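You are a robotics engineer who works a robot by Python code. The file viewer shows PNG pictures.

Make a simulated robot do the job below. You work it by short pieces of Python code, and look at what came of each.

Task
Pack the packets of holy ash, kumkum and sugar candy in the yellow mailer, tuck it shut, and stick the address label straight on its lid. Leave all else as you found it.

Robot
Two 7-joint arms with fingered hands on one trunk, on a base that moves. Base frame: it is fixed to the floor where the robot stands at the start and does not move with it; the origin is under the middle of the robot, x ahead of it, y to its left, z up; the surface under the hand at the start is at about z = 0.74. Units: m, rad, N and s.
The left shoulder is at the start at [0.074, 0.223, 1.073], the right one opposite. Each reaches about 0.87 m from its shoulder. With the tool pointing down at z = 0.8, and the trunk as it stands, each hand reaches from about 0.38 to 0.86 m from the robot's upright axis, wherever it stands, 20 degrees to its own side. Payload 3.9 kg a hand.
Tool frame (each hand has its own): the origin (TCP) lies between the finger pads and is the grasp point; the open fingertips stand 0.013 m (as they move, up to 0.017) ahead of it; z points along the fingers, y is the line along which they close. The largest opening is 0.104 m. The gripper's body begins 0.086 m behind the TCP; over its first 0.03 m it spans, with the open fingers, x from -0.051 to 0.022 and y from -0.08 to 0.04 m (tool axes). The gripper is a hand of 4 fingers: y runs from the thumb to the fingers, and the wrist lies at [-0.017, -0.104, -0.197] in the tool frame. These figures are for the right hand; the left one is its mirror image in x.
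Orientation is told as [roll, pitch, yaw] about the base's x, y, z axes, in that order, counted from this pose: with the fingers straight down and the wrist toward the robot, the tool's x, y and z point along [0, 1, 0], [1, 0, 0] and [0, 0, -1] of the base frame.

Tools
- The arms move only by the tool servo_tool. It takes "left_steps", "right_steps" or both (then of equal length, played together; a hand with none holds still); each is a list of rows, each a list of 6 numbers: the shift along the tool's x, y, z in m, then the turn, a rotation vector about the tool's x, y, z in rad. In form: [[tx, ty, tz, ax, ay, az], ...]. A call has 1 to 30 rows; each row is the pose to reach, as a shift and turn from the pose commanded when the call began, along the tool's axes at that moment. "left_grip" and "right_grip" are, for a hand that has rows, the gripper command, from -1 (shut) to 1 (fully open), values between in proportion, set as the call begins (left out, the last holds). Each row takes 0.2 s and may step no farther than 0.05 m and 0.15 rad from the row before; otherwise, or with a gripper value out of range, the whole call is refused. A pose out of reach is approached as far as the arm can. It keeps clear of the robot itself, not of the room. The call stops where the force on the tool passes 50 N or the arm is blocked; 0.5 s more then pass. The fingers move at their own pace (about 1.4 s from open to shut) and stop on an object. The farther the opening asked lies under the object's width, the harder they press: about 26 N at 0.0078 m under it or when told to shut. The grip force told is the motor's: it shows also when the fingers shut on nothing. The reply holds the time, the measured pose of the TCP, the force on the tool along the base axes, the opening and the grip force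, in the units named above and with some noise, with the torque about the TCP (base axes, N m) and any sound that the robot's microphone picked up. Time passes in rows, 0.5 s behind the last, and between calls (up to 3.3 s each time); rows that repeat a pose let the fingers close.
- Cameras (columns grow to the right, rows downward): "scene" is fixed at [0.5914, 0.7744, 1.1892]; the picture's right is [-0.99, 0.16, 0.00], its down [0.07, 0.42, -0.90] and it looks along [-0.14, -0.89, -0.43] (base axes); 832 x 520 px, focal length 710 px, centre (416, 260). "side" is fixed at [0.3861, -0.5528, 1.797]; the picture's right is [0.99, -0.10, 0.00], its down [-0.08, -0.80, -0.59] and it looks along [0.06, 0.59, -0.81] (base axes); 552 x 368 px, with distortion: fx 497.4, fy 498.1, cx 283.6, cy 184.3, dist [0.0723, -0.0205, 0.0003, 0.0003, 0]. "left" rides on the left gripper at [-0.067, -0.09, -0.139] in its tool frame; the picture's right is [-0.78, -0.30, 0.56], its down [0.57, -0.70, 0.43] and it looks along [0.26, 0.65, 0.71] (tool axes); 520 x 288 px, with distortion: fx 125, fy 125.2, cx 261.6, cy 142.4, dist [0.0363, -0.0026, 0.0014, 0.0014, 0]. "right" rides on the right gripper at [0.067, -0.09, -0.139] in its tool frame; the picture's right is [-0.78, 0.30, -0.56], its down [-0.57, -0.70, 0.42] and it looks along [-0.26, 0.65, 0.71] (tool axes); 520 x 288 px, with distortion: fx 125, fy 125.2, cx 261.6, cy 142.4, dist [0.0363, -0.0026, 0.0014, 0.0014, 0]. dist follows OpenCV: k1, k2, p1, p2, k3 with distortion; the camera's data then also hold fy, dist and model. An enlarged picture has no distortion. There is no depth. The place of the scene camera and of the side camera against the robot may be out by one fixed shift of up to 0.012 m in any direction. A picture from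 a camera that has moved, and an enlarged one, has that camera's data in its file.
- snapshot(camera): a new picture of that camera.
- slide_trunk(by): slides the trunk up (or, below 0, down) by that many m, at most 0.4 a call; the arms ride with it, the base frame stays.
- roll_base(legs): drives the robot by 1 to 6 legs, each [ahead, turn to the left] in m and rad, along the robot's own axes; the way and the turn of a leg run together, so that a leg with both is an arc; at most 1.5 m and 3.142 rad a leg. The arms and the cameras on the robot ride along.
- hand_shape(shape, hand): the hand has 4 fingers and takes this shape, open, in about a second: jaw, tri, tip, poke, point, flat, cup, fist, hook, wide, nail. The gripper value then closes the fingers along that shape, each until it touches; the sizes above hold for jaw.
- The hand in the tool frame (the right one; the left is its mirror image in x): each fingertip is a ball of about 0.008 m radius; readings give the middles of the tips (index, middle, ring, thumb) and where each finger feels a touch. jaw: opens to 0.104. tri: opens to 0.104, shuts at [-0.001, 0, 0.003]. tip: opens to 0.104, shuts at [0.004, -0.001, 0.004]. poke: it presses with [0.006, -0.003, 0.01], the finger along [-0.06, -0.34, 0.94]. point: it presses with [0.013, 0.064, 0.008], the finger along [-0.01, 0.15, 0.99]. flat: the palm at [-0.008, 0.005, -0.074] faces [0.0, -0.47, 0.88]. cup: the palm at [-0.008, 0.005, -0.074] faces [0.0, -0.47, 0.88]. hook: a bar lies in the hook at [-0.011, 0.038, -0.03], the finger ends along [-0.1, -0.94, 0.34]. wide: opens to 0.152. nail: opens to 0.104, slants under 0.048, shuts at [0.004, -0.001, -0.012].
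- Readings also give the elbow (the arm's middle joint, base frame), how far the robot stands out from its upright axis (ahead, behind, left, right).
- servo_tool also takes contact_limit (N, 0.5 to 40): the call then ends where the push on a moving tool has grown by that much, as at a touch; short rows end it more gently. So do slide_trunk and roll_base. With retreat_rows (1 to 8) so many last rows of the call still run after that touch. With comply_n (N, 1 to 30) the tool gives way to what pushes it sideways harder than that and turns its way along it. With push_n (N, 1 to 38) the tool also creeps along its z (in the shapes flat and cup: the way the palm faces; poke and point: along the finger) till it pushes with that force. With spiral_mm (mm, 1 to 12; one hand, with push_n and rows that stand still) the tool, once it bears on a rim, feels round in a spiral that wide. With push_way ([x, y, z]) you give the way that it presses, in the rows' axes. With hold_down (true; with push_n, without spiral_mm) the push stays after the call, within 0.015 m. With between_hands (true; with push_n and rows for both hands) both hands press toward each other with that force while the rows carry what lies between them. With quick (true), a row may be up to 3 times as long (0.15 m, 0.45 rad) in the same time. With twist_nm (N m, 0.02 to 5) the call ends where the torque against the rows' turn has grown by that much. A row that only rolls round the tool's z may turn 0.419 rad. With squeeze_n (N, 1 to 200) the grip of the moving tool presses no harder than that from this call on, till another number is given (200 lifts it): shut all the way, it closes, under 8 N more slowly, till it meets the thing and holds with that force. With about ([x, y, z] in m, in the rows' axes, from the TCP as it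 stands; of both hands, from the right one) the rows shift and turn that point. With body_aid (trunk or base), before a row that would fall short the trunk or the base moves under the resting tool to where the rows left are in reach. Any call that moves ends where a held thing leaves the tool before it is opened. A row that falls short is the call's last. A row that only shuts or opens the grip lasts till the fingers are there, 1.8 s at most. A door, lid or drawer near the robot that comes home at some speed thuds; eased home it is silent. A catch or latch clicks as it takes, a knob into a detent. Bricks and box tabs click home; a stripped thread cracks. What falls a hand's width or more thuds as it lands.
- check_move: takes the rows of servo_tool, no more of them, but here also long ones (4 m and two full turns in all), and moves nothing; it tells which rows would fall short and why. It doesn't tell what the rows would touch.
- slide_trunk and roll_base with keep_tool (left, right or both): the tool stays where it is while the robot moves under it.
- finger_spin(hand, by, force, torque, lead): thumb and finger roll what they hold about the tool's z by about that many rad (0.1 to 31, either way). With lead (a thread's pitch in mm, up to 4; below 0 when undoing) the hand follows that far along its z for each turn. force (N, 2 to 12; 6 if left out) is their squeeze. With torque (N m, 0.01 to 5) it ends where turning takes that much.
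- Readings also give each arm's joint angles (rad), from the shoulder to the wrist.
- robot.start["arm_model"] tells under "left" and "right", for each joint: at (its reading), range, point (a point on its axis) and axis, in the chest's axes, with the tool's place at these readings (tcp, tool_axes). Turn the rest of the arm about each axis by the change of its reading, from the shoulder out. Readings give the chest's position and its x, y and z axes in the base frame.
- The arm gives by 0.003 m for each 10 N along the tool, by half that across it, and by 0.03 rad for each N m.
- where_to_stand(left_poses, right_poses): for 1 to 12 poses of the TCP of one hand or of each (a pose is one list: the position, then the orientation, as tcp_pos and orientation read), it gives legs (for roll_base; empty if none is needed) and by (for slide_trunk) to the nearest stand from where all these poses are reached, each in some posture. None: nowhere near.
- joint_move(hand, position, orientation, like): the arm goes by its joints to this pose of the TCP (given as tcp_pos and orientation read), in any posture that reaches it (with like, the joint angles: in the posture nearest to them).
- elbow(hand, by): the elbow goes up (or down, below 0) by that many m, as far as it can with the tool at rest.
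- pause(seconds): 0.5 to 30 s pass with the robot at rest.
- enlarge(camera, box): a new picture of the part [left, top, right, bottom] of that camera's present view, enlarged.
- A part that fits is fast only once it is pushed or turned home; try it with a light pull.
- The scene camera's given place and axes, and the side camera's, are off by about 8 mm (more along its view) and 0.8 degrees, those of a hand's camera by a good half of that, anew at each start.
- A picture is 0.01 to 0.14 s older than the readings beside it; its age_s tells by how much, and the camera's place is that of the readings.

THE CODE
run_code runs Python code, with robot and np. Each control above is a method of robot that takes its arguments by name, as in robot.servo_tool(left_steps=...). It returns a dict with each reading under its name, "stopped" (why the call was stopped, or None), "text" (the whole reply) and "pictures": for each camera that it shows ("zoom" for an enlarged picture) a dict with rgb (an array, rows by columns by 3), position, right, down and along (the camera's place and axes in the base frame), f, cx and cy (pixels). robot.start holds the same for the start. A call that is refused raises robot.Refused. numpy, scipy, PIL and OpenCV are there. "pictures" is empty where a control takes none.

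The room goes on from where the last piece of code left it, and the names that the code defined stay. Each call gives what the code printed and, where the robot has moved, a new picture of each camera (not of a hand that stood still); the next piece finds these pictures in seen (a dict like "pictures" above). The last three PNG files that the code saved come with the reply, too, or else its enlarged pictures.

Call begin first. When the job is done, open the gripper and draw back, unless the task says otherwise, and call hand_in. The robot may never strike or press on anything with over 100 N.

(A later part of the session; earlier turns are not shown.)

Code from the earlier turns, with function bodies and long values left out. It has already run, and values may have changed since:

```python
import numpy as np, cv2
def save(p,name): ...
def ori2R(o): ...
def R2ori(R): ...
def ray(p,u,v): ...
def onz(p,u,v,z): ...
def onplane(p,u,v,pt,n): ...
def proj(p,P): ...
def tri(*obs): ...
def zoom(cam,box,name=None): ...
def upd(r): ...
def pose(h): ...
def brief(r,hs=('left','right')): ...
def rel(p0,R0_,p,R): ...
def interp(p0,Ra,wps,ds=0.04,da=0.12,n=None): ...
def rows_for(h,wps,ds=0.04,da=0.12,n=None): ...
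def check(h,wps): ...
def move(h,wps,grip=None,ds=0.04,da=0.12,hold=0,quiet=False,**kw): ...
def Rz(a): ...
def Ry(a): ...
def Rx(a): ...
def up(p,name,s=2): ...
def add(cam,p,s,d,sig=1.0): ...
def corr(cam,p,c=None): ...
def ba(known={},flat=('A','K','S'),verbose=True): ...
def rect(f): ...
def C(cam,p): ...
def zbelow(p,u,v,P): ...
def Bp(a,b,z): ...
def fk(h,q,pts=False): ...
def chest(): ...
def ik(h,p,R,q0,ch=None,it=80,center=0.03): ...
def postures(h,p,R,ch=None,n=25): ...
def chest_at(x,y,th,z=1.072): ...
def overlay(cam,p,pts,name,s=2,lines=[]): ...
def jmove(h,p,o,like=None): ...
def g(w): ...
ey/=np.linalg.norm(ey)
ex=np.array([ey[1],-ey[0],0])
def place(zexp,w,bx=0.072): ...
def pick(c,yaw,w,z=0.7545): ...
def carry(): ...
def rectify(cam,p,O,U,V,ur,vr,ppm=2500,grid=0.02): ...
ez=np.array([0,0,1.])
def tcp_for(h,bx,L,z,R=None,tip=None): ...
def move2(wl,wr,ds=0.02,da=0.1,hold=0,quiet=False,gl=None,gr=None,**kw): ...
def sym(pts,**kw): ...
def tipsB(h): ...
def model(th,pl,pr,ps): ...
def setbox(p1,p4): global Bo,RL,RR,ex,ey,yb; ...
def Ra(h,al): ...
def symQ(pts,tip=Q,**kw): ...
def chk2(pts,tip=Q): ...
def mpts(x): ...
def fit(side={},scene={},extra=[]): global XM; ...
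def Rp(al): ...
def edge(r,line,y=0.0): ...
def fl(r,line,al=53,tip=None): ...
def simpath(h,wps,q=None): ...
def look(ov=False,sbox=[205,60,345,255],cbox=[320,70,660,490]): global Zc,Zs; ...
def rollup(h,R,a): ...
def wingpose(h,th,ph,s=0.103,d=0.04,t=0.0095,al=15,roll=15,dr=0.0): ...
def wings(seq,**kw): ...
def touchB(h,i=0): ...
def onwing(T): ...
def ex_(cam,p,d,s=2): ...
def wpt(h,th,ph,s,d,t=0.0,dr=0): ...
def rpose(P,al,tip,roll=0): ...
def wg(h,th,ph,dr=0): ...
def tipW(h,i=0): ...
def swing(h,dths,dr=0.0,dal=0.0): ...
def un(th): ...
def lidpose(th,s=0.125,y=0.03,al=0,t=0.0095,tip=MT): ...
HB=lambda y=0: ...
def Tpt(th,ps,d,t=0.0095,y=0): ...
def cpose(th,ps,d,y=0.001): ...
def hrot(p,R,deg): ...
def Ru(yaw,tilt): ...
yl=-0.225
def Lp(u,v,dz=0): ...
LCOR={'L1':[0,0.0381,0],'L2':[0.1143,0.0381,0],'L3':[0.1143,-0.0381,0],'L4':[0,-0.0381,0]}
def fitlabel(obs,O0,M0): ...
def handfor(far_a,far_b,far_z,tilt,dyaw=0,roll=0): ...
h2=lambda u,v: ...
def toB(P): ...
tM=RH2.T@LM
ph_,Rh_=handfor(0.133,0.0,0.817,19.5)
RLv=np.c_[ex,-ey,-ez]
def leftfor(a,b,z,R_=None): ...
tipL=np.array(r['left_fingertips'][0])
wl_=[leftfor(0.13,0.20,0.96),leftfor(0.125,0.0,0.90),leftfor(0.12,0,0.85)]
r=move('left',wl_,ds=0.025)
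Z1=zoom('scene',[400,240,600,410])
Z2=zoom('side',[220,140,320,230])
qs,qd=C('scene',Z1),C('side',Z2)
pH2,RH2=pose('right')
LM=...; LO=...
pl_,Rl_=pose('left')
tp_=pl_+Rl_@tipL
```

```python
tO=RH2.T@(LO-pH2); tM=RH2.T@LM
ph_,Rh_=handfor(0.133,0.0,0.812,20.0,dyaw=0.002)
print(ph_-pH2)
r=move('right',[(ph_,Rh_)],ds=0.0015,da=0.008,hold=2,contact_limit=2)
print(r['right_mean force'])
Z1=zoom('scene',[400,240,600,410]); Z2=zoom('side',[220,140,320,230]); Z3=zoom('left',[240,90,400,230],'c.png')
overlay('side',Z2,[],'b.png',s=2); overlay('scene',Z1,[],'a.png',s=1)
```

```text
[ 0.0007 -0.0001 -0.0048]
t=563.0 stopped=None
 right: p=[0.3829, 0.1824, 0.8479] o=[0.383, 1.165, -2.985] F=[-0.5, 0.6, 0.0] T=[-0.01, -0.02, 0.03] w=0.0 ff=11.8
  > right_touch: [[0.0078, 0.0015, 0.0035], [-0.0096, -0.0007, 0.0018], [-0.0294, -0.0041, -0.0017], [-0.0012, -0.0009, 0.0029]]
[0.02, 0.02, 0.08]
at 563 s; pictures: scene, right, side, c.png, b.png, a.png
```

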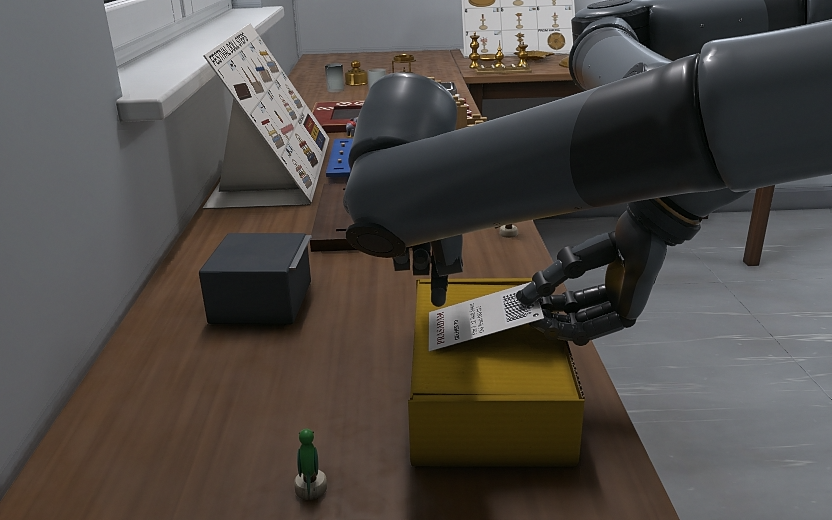

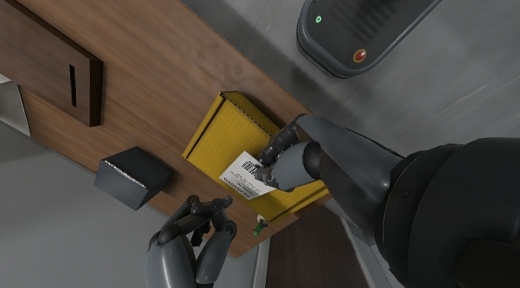

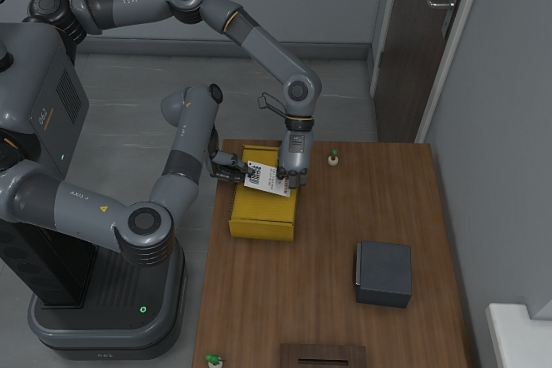

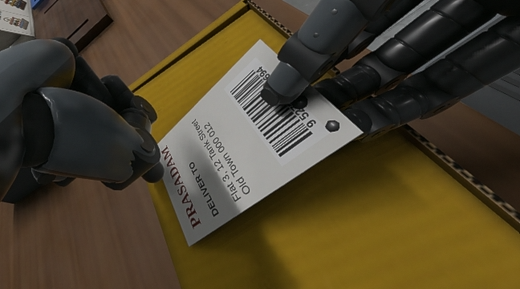

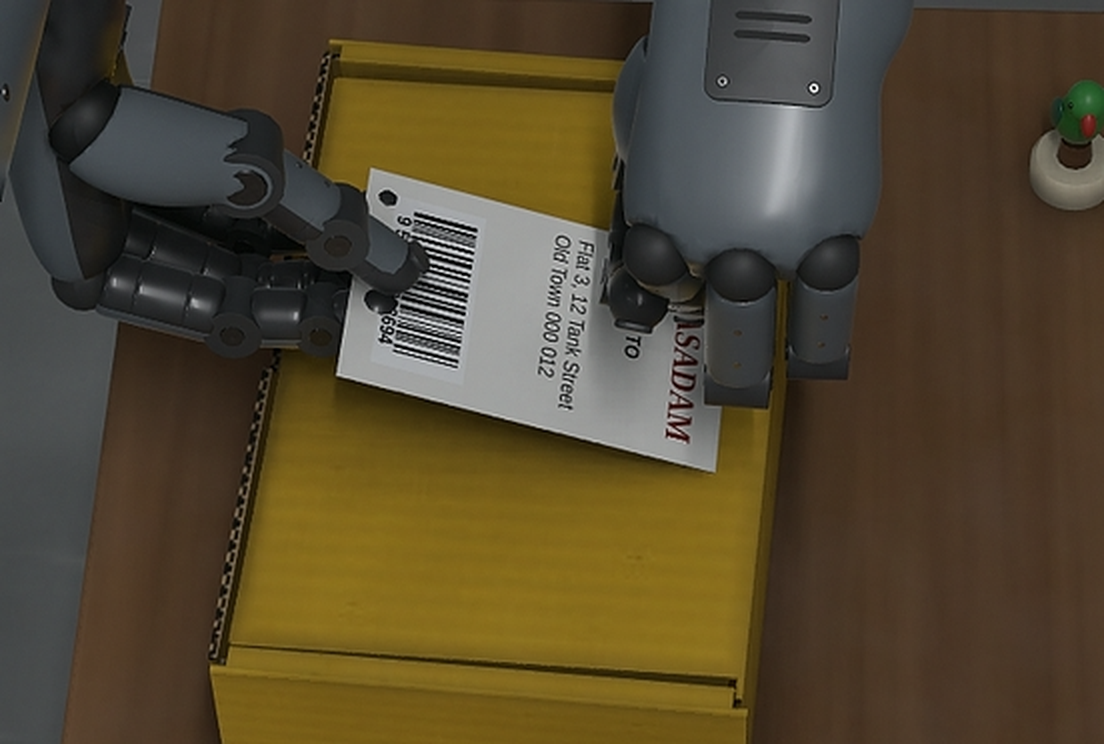

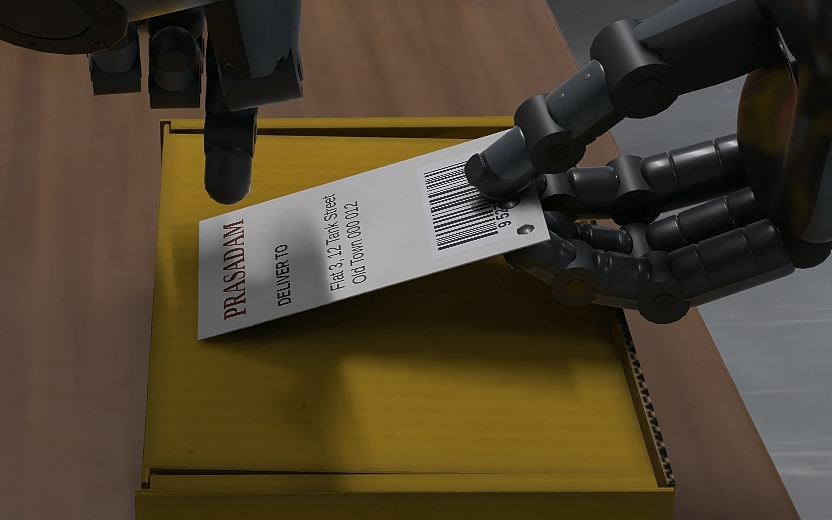

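```python
qs,qd=C('scene',Z1),C('side',Z2)
pH2,RH2=pose('right')
LO,LM=fitlabel([(qs,'L1',(550,239)),(qs,'L2',(198,340)),(qs,'L3',(198,221)),(qd,'L1',h2(371,168)),(qd,'L3',h2(716,473)),(qd,'L4',h2(336,375))],pH2,RH2@tM)
for k in LCOR: print(k,toB(LO+LM@np.array(LCOR[k])).round(4))
```

```text
O [0.3787 0.1809 0.8505] yaw,pitch,roll [-0.186  0.315  0.002] res [-0.2  0.  -0.2  0.1  0.4 -0.1 -0.4 -0.   0.  -0.2  0.4  0.2]
L1 [0.0253 0.0382 0.8506]
L2 [0.134  0.0397 0.8151]
L3 [ 0.135  -0.0364  0.815 ]
L4 [ 0.0264 -0.038   0.8504]
at 563 s; pictures: none, as the robot has not moved
```

```python
r=move('left',[leftfor(0.121,0.002,0.833)],ds=0.006)
r=move('left',[leftfor(0.121,0.002,0.821)],ds=0.001,contact_limit=1.5)
pl_,Rl_=pose('left'); print(toB(pl_+Rl_@np.array(r['left_fingertips'][0])), r.get('left_touch'))
r=upd(robot.servo_tool(left_steps=[[0]*6]*5,push_n=2.0,push_way=[0,0,1],hold_down=True)); brief(r,('left','right'))
pl_,Rl_=pose('left'); print(toB(pl_+Rl_@np.array(r['left_fingertips'][0])), r.get('left_touch'), r['left_mean force'], r['right_mean force'])
Z1=zoom('scene',[400,240,600,410],'a.png'); Z3=zoom('left',[240,90,400,230],'c.png')
```

```text
t=564.1 stopped=None
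 left: p=[0.4766, 0.1468, 0.8288] o=[0.003, 0.004, -1.775] F=[-1.0, -0.2, -1.4] T=[-0.04, 0.04, 0.03] w=0.0001 ff=0.0
  > right_touch: [[0.0077, 0.0015, 0.0032], [-0.0103, -0.0014, 0.0017], [-0.0293, -0.0041, -0.0005], [-0.0008, -0.0001, 0.0031]]
t=566.5 stopped=stopped in row 10 (left hand): the force on the tool changed by as much as was asked; the commanded pose now lies on the row's line, as far along as the tool got
 left: p=[0.4767, 0.1484, 0.8233] o=[0.003, 0.004, -1.775] F=[-0.2, -0.2, -0.1] T=[-0.03, -0.01, -0.02] w=0.0001 ff=0.0
  > right_touch: [[0.008, 0.0013, 0.0031], [-0.0105, -0.0005, 0.0018], [-0.0295, -0.0039, -0.0012], [-0.0011, -0.0003, 0.003]]
[0.1242 0.0034 0.8268] None
t=568.0 stopped=None
 left: p=[0.4771, 0.1476, 0.8233] o=[0.001, 0.004, -1.775] F=[0.0, -0.3, -0.2] T=[0.02, -0.01, -0.03] w=0.0001 ff=0.0
 right: p=[0.3828, 0.1822, 0.8482] o=[0.38, 1.164, -2.986] F=[0.9, -0.5, -0.2] T=[-0.01, -0.04, -0.01] w=0.0 ff=11.8
  > right_touch: [[0.0077, 0.0003, 0.0028], [-0.0096, -0.0007, 0.0016], [-0.0285, -0.0034, 0.0], [-0.0006, -0.0001, 0.003]]
[0.1242 0.006  0.831 ] None [0.2, 0.11, 1.3] [-0.13, -0.12, 0.02]
at 568 s; pictures: scene, left, side, a.png, c.png
```

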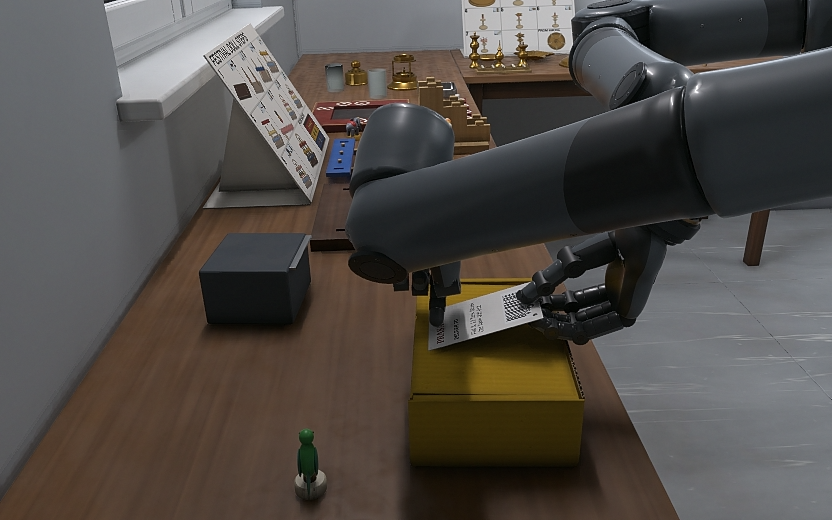

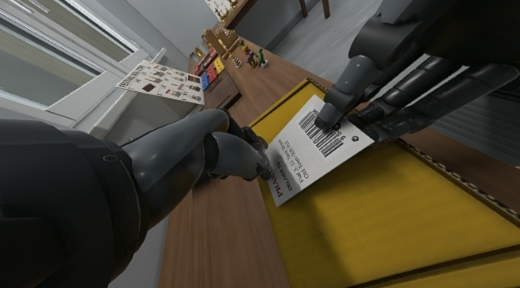

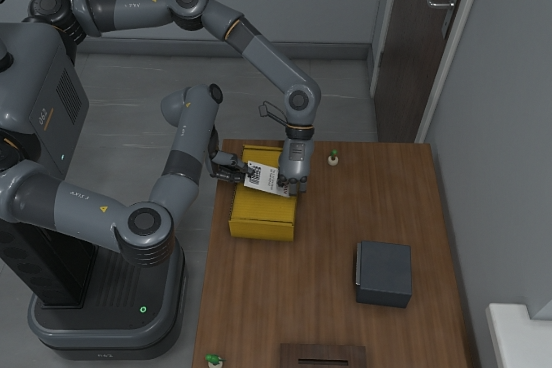

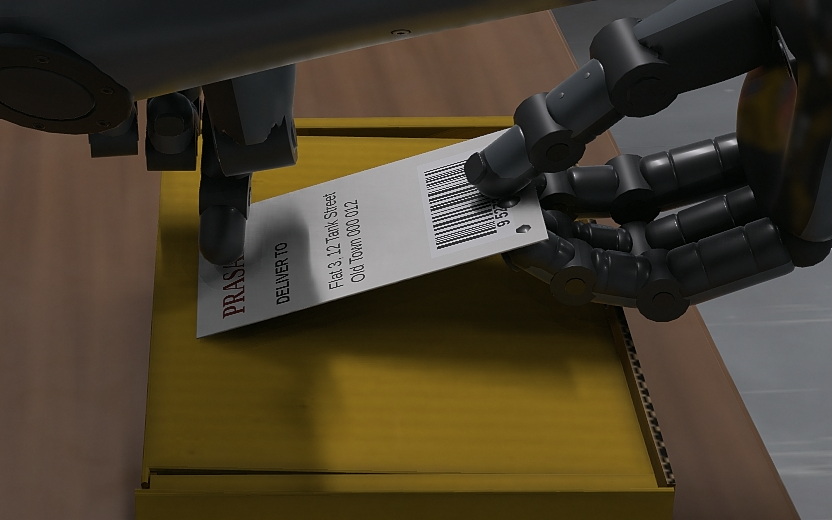

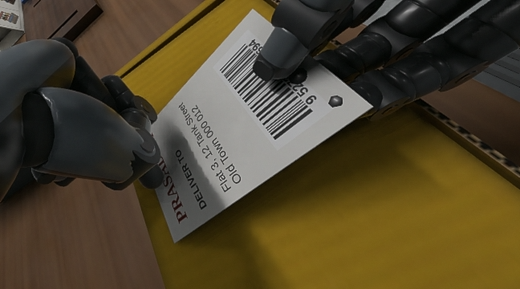

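```python
r=upd(robot.pause(seconds=2.0)); print(r['text'])
pl_,Rl_=pose('left'); print(toB(pl_+Rl_@np.array(r['left_fingertips'][0])))
Z1=zoom('scene',[400,260,500,380],'a.png')
```

```text
t: 570.0
left_tcp_pos: [0.4773, 0.1464, 0.8206]
left_orientation: [0.001, 0.004, -1.775]
left_contact_force: [0.1, -0.4, -0.4]
left_mean force: [0.35, 0.46, 1.27]
left_still pressing with: 2
left_torque: [0.02, 0.01, 0.03]
left_grip_width: 0.0001
left_finger_force: 0.0
left_shape: poke
left_fingertips: [[-0.0048, -0.019, -0.0076], [0.0112, -0.0035, -0.0445], [0.0301, -0.007, -0.0532], [-0.0177, 0.0196, -0.0456]]
left_joint angles: [1.569, 0.574, -1.827, 0.988, -0.487, 0.937, 1.745]
left_elbow: [0.2778, 0.4845, 1.1063]
right_tcp_pos: [0.3828, 0.1821, 0.8482]
right_orientation: [0.38, 1.164, -2.986]
right_contact_force: [0.2, -0.9, 0.1]
right_mean force: [-0.39, -0.15, -0.05]
right_torque: [-0.02, -0.01, 0.0]
right_grip_width: 0.0
right_finger_force: 12.3
right_shape: jaw
right_fingertips: [[0.0066, 0.0074, 0.003], [-0.01, 0.0053, 0.0023], [-0.0303, 0.0026, -0.001], [0.0005, -0.0073, 0.0027]]
right_touch: [[0.008, 0.0011, 0.0034], [-0.01, -0.0013, 0.0023], [-0.0291, -0.0041, -0.0015], [-0.0009, -0.0003, 0.0031]]
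right_joint angles: [1.29, 0.653, -1.232, 1.894, -2.274, 1.693, 1.478]
right_elbow: [0.1995, -0.0889, 1.0477]
trunk travel left (down, up): [-0.53, 0.41]
robot x, y, heading: [-0.1221, 0.2616, -0.115]
stands out: [0.702, 0.235, 0.348, 0.365]
chest position: [-0.1249, 0.2598, 1.0769]
chest axes: [[0.9936, -0.1125, -0.0002], [0.1125, 0.9936, 0.0], [0.0002, 0.0, 1.0]]
[0.1246 0.0049 0.8283]
at 570 s; pictures: scene, side, a.png
```

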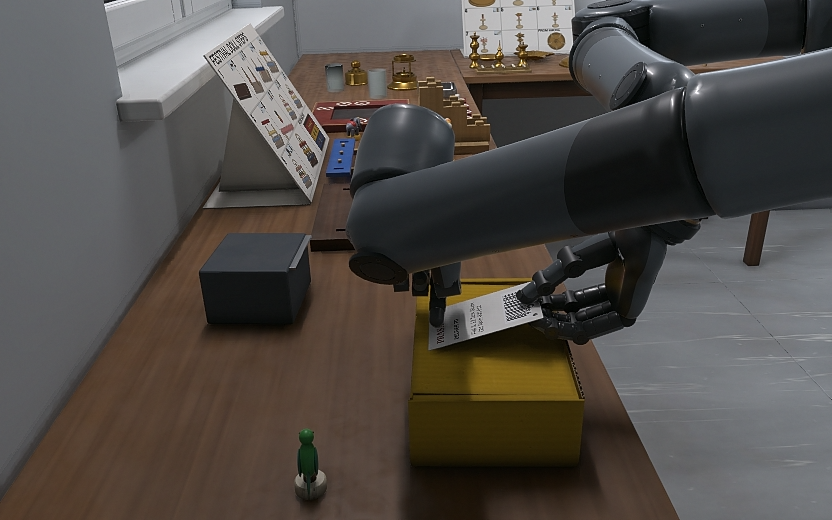

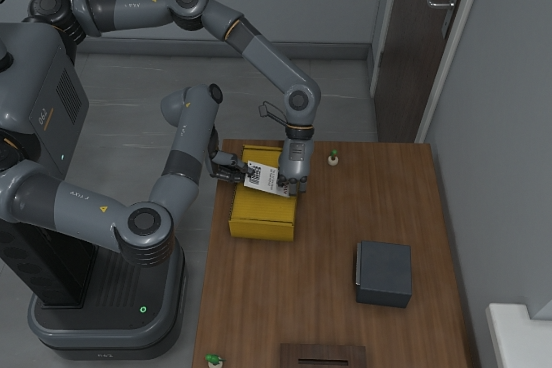

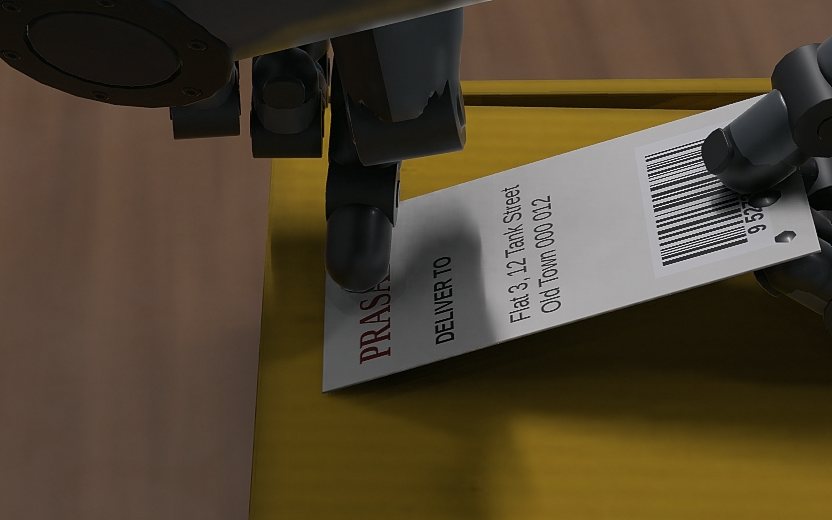

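```python
r=upd(robot.servo_tool(left_steps=[[0]*6]*8,push_n=3.0,push_way=[0,0,1],hold_down=True))
for i_ in range(4):
    pl_,Rl_=pose('left'); print(toB(pl_+Rl_@np.array(r['left_fingertips'][0])).round(4),pl_[2],r['left_fingertips'][0], r.get('left_touch'), r['left_contact_force'],r['left_mean force'], r['right_mean force'])
    r=upd(robot.pause(seconds=0.6))
Z1=zoom('scene',[400,240,600,410],'a.png')
```

```text
[0.1237 0.0013 0.8261] 0.8226 [-0.0051, -0.0149, -0.0034] [[-0.0097, -0.0134, 0.0057], None, None, None] [-0.2, -1.0, 3.3] [1.29, 0.16, 3.71] [-0.48, 0.12, -0.36]
[0.1228 0.001  0.8264] 0.8226 [-0.006, -0.0145, -0.0037] [[-0.0107, -0.0143, 0.0046], None, None, None] [0.1, -1.3, 3.8] [-0.03, -0.79, 3.62] [-0.34, 0.63, -0.12]
[0.1228 0.001  0.8264] 0.8226 [-0.006, -0.0145, -0.0037] [[-0.0102, -0.0143, 0.0047], None, None, None] [0.1, -0.9, 2.7] [-0.14, -0.34, 3.52] [-0.46, 0.17, -0.12]
[0.1229 0.001  0.8264] 0.8226 [-0.006, -0.0145, -0.0037] [[-0.0098, -0.0138, 0.0053], None, None, None] [-0.5, -0.8, 2.8] [0.46, -0.56, 3.9] [-0.86, 0.5, -0.39]
at 574 s; pictures: scene, side, a.png
```

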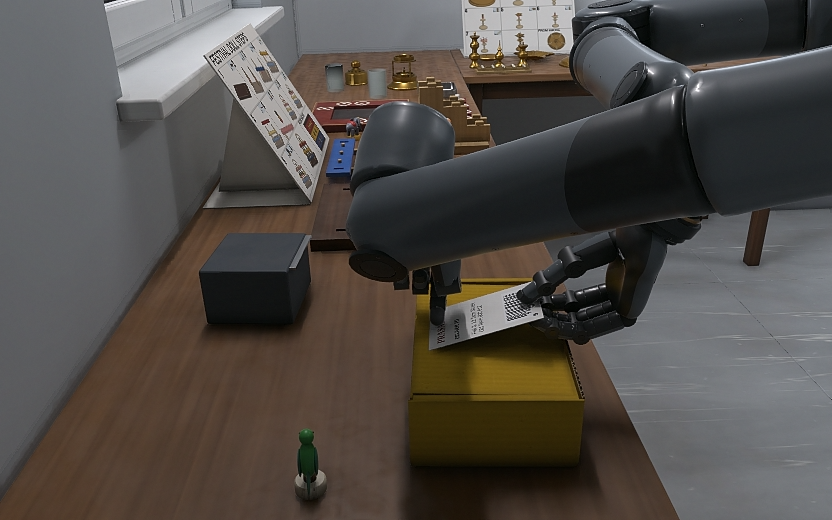

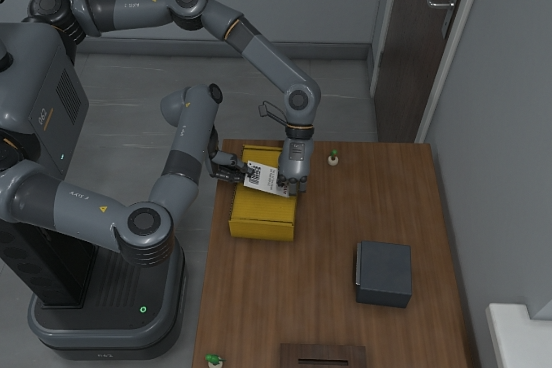

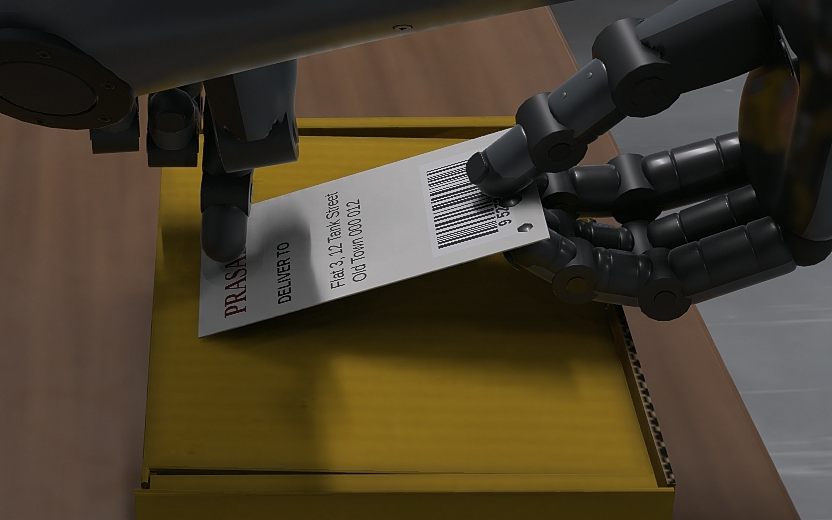

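```python
p,R=pose('right')
r=move('right',[(p+0.003*ez,R)],grip=g(0.010),ds=0.001,hold=5)
print(r['right_fingertips'], r['right_mean force'], r['left_mean force'], r.get('left_still pressing with'))
Z1=zoom('scene',[400,240,600,410],'a.png'); Z3=zoom('left',[240,90,400,230],'c.png')
```

```text
t=577.6 stopped=None
 right: p=[0.3813, 0.1819, 0.8508] o=[0.38, 1.164, -2.986] F=[0.0, 0.3, 0.0] T=[0.05, -0.01, -0.01] w=0.0096 ff=0.0
  > left_touch: [[-0.0098, -0.0128, 0.0047], -, -, -]
  > right_touch: [[0.0095, 0.0068, 0.0032], -, -, -]
[[0.0085, 0.0137, 0.0034], [-0.0116, 0.012, 0.004], [-0.0309, 0.013, -0.0003], [-0.0003, -0.0138, 0.0028]] [0.06, 0.02, -0.41] [1.04, 0.14, 3.44] 3
at 578 s; pictures: scene, right, side, a.png, c.png
```

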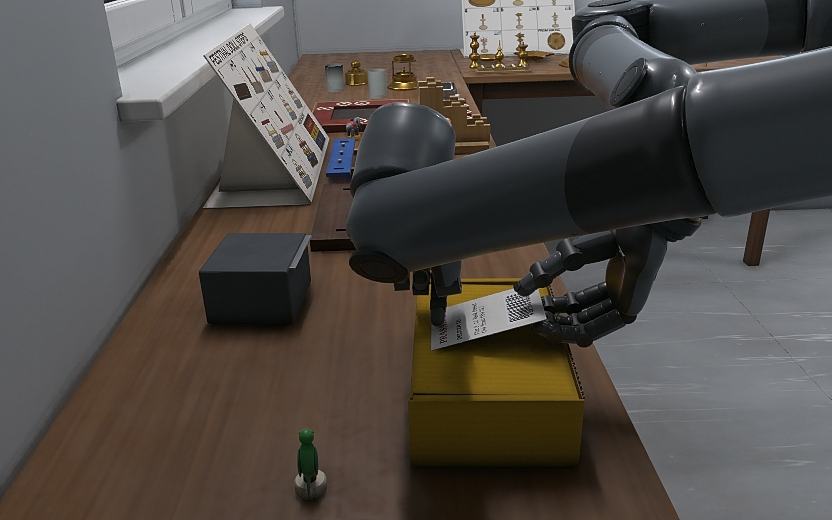

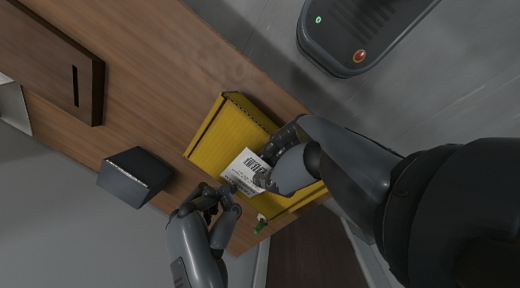

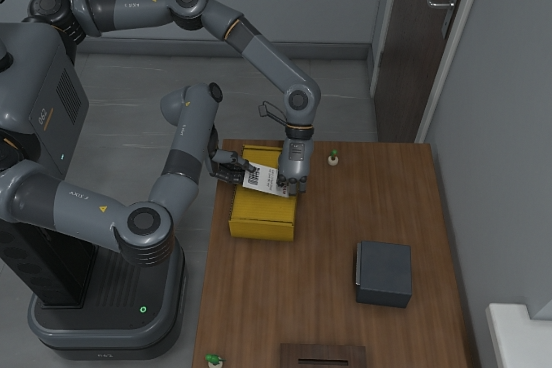

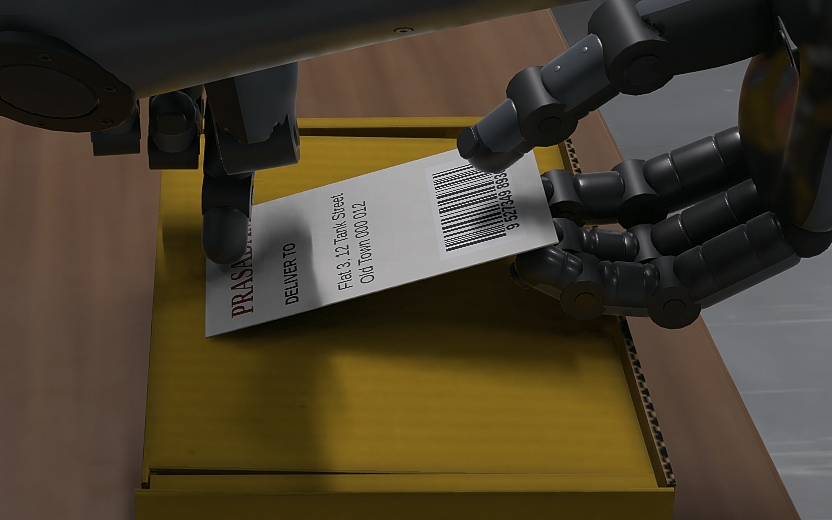

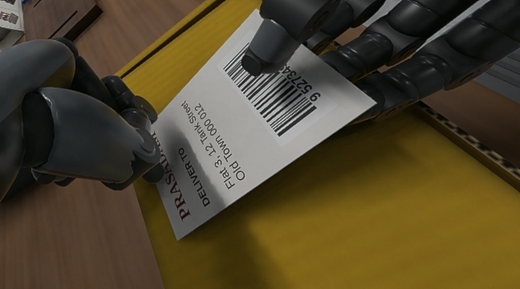

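```python
p,R=pose('right')
r=move('right',[(p-0.008*ex,R)],ds=0.001,hold=2)
print(r['right_mean force'], r['left_mean force'], r.get('left_still pressing with'))
Z1=zoom('scene',[400,240,600,410],'a.png'); Z2=zoom('side',[220,140,320,230]); overlay('side',Z2,[],'b.png',s=2)
```

```text
t=580.1 stopped=None
 right: p=[0.3739, 0.1823, 0.8506] o=[0.38, 1.164, -2.986] F=[-0.3, 0.6, 0.2] T=[-0.03, -0.03, 0.01] w=0.0086 ff=0.1
  > left_touch: [[-0.0101, -0.0121, 0.0063], -, -, -]
  > right_touch: [[0.0081, 0.0072, 0.0036], -, -, -]
[-0.37, 0.06, -0.24] [1.37, 0.39, 3.51] 3
at 580 s; pictures: scene, right, side, a.png, b.png
```

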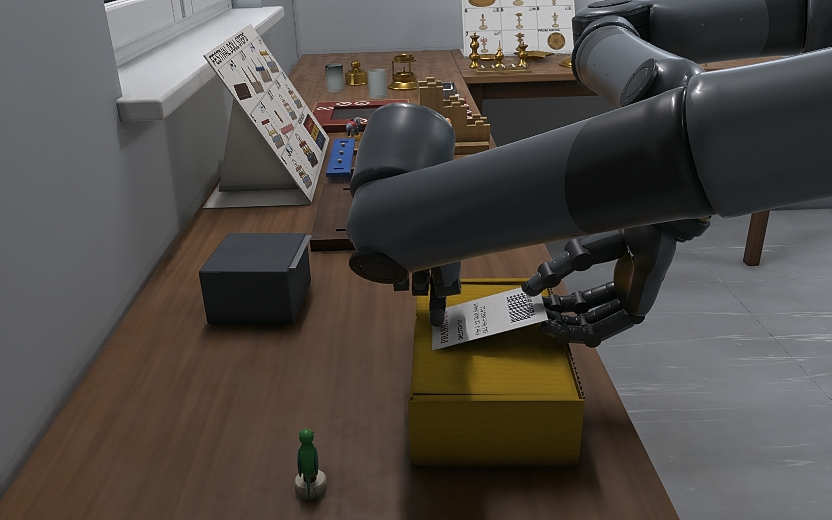

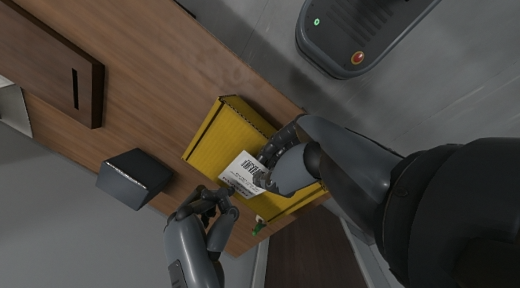

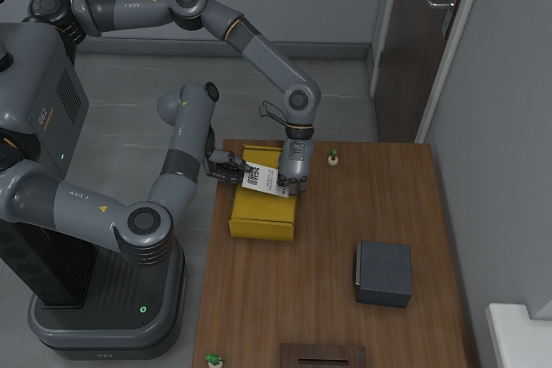

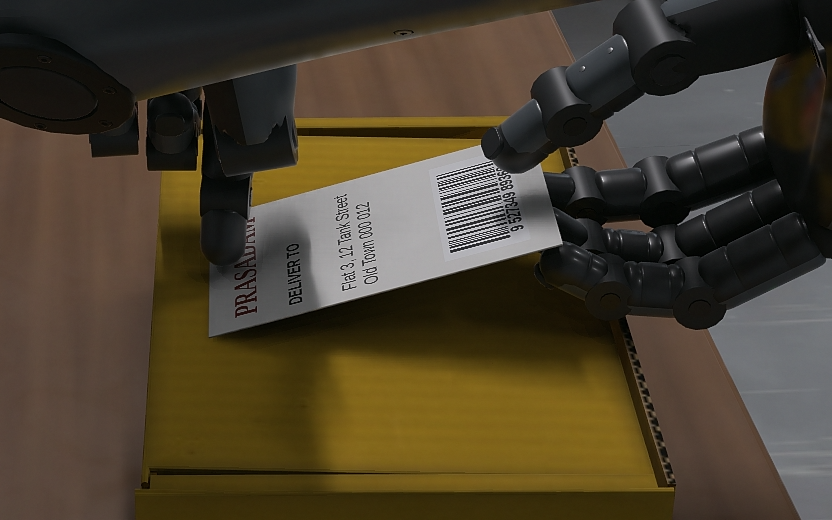

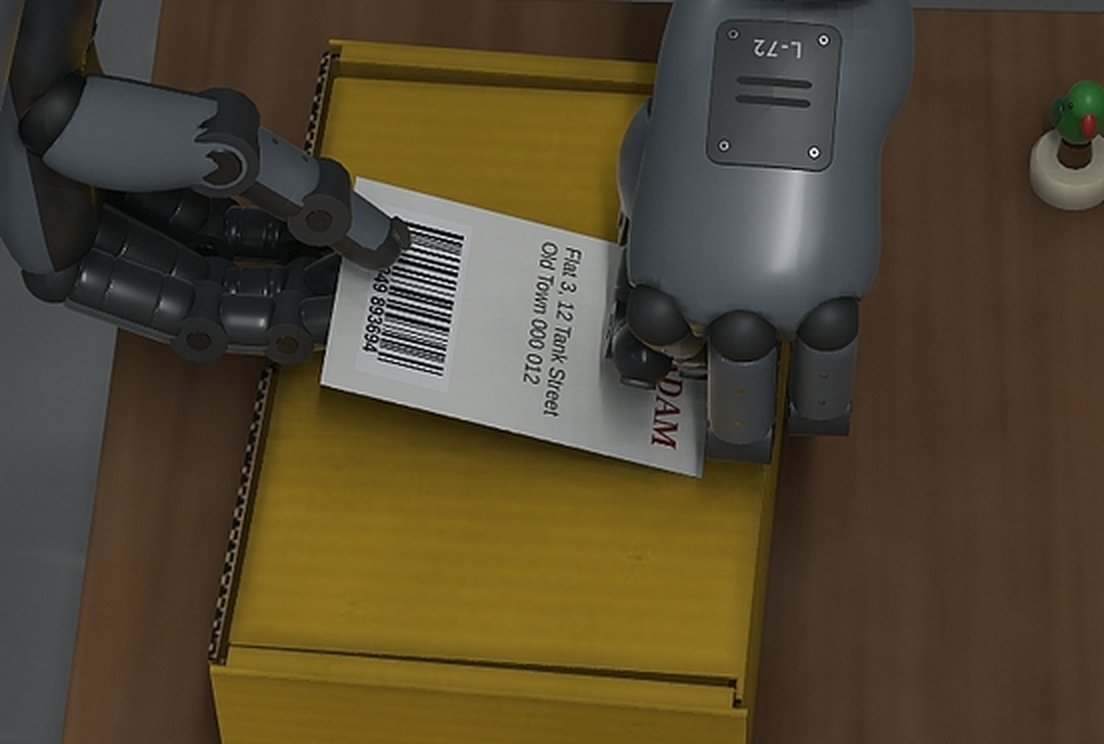

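```python
p,R=pose('right')
r=move('right',[(p-0.024*ex,R)],ds=0.003,hold=2)
print(r['right_mean force'], r['left_mean force'], r.get('left_still pressing with'))
Z1=zoom('scene',[400,240,600,410],'a.png'); Z2=zoom('side',[220,140,320,230]); overlay('side',Z2,[],'b.png',s=2)
```

```text
t=582.6 stopped=None
 right: p=[0.3508, 0.1881, 0.8502] o=[0.38, 1.164, -2.984] F=[-0.1, -0.3, 0.2] T=[0.02, 0.01, 0.01] w=0.0086 ff=0.0
  > left_touch: [[-0.0074, -0.0134, 0.0048], -, -, -]
[0.1, 0.12, 0.04] [0.1, 0.46, 1.32] 3
at 583 s; pictures: scene, right, left, side, a.png, b.png
```

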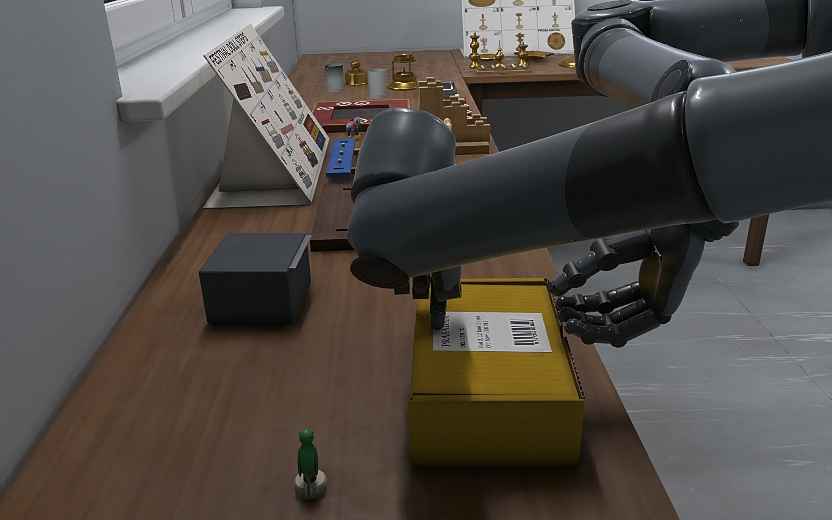

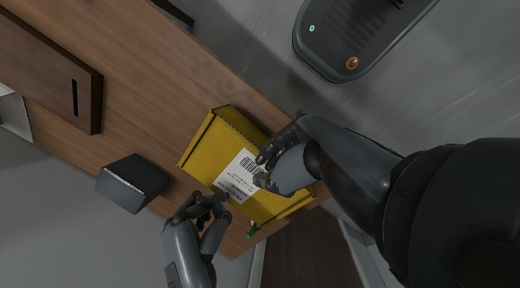

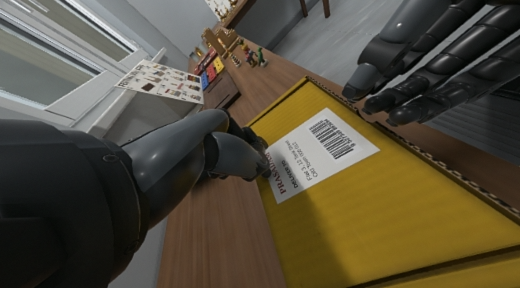

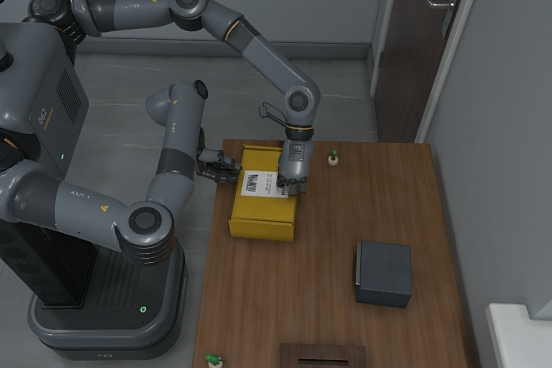

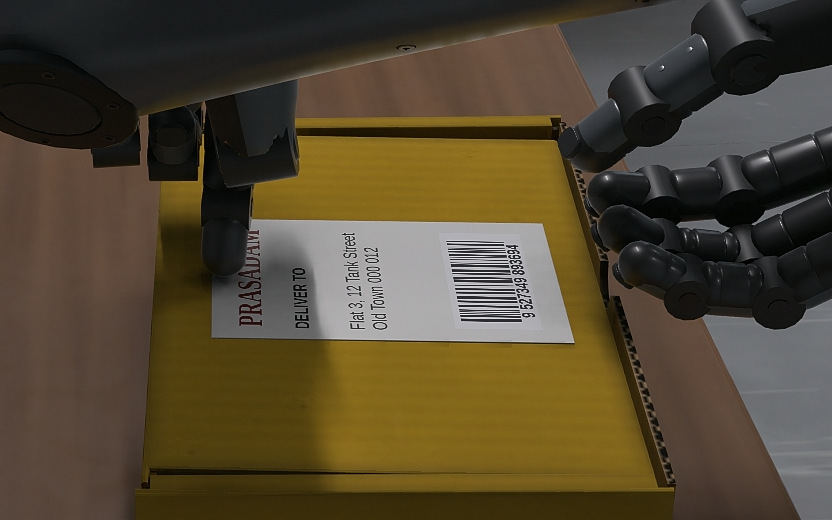

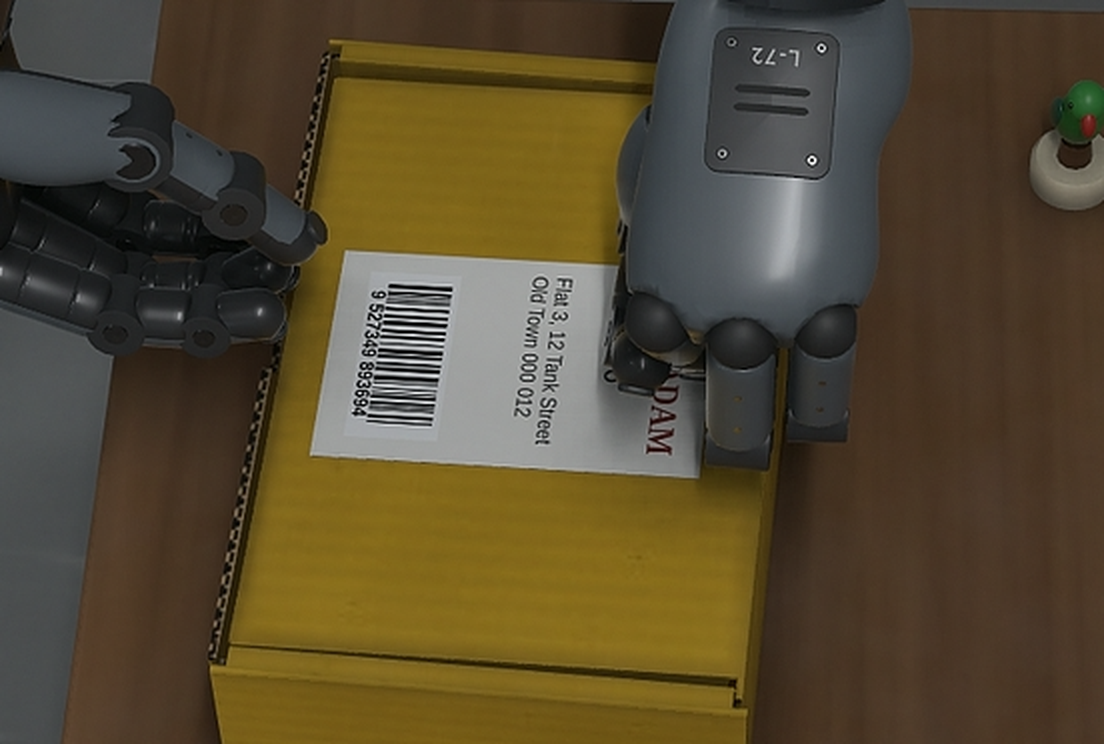

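```python
qs,qd=C('scene',Z1),C('side',Z2)
LO,LM=fitlabel([(qs,'L1',(574,343)),(qs,'L2',(212,337)),(qs,'L4',(542,224)),(qd,'L1',h2(346,251)),(qd,'L3',h2(698,479)),(qd,'L4',h2(310,455))],Bp(0.017,0,0.811),np.c_[ex,ey,ez])
for k in LCOR: print(k,toB(LO+LM@np.array(LCOR[k])).round(4))
p,R=pose('right')
wr_=[(p-0.01*ex+0.04*ez,R),(np.array([0.36,0.08,0.96]),R),(np.array([0.42,-0.08,0.99]),Ru(yl,25))]
check('right',wr_)
r=move('right',wr_,ds=0.02,da=0.08)
print(r['left_mean force'] if 'left_mean force' in r else '', r['left_contact_force'], r.get('left_still pressing with'))
```

```text
O [0.3684 0.1814 0.8116] yaw,pitch,roll [-0.194 -0.026  0.003] res [ 0.   0.2 -0.5 -0.  -0.1 -0.1 -0.8 -0.4  0.3  0.  -0.5  0.3]
L1 [0.0154 0.0366 0.8118]
L2 [0.1297 0.0373 0.8147]
L3 [ 0.1302 -0.0389  0.8145]
L4 [ 0.0159 -0.0396  0.8115]
every row is in reach
right fingertips at the last pose, as now bent (base frame): [[0.416, -0.087, 0.978], [0.42, -0.068, 0.977], [0.421, -0.048, 0.978], [0.428, -0.081, 1.002]]
t=587.6 stopped=None
 right: p=[0.42, -0.0785, 0.9901] o=[-0.008, 1.133, 2.908] F=[-1.2, -0.3, 0.0] T=[0.01, -0.02, 0.03] w=0.0086 ff=0.0
 [-0.2, -0.6, 0.6] 3
at 588 s; pictures: scene, right, side
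```

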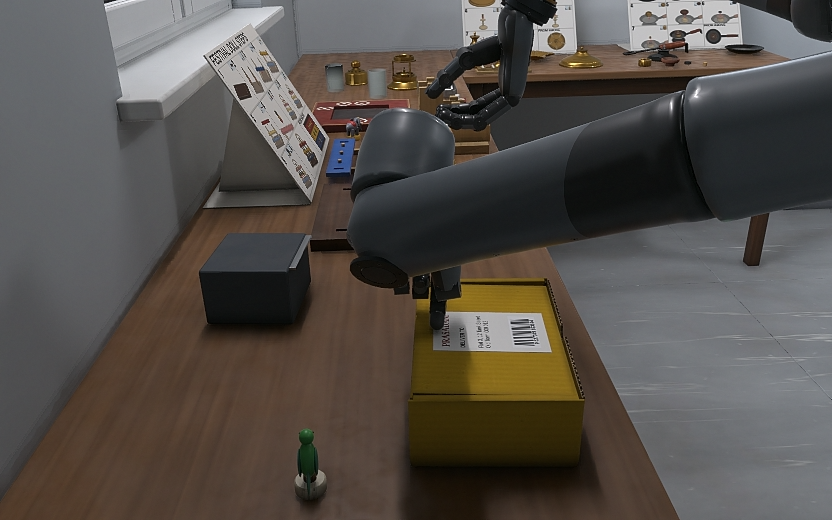

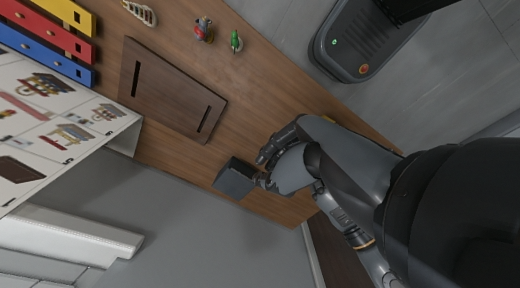

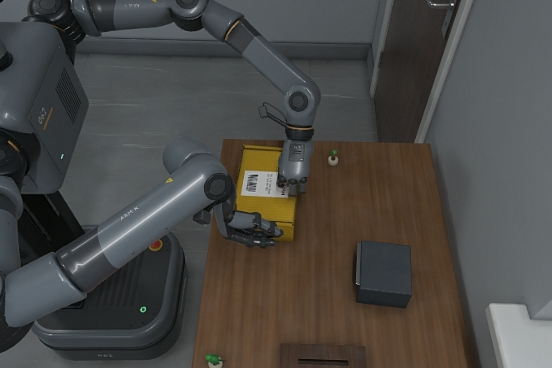

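```python
def zl(a): return 0.8115+(a-0.0155)*0.027
def dab(a,b,F=6.0,n=8):
    move('left',[leftfor(a-0.003,b,zl(a)+0.011)],ds=0.015,quiet=True)
    r=upd(robot.servo_tool(left_steps=[[0]*6]*n,push_n=F,push_way=[0,0,1]))
    pl_,Rl_=pose('left'); t_=toB(pl_+Rl_@np.array(r['left_fingertips'][0]))
    snd=[l for l in r['text'].split('\n') if 'sound' in l or 'hear' in l]
    print((a,b),t_.round(4),r['left_contact_force'],r.get('left_mean force'),r['stopped'],snd)
    move('left',[(pl_+0.009*ez,Rl_)],ds=0.005,quiet=True)
pl_,Rl_=pose('left')
r=move('left',[(pl_+0.008*ez,Rl_)],ds=0.004)
for a_,b_ in [(0.073,0),(0.028,0),(0.118,0)]: dab(a_,b_)
Z1=zoom('scene',[400,240,600,410],'a.png'); Z2=zoom('side',[220,140,320,230]); overlay('side',Z2,[],'b.png',s=2)
```

```text
t=588.7 stopped=None
 left: p=[0.4757, 0.1467, 0.8245] o=[0.003, 0.004, -1.777] F=[0.1, -0.9, -0.3] T=[0.0, 0.01, -0.03] w=0.0001 ff=0.1
(0.073, 0) [ 0.0726 -0.0024  0.8204] [-0.9, -0.1, 5.0] [0.25, 0.14, 4.23] None []
(0.028, 0) [0.0253 0.0048 0.8193] [0.8, -0.8, 1.0] [0.05, 0.38, 3.31] None []
(0.118, 0) [ 0.1157 -0.0008  0.8212] [-0.2, -0.2, 5.7] [-0.08, 0.41, 4.54] None []
at 602 s; pictures: scene, left, side, a.png, b.png
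```

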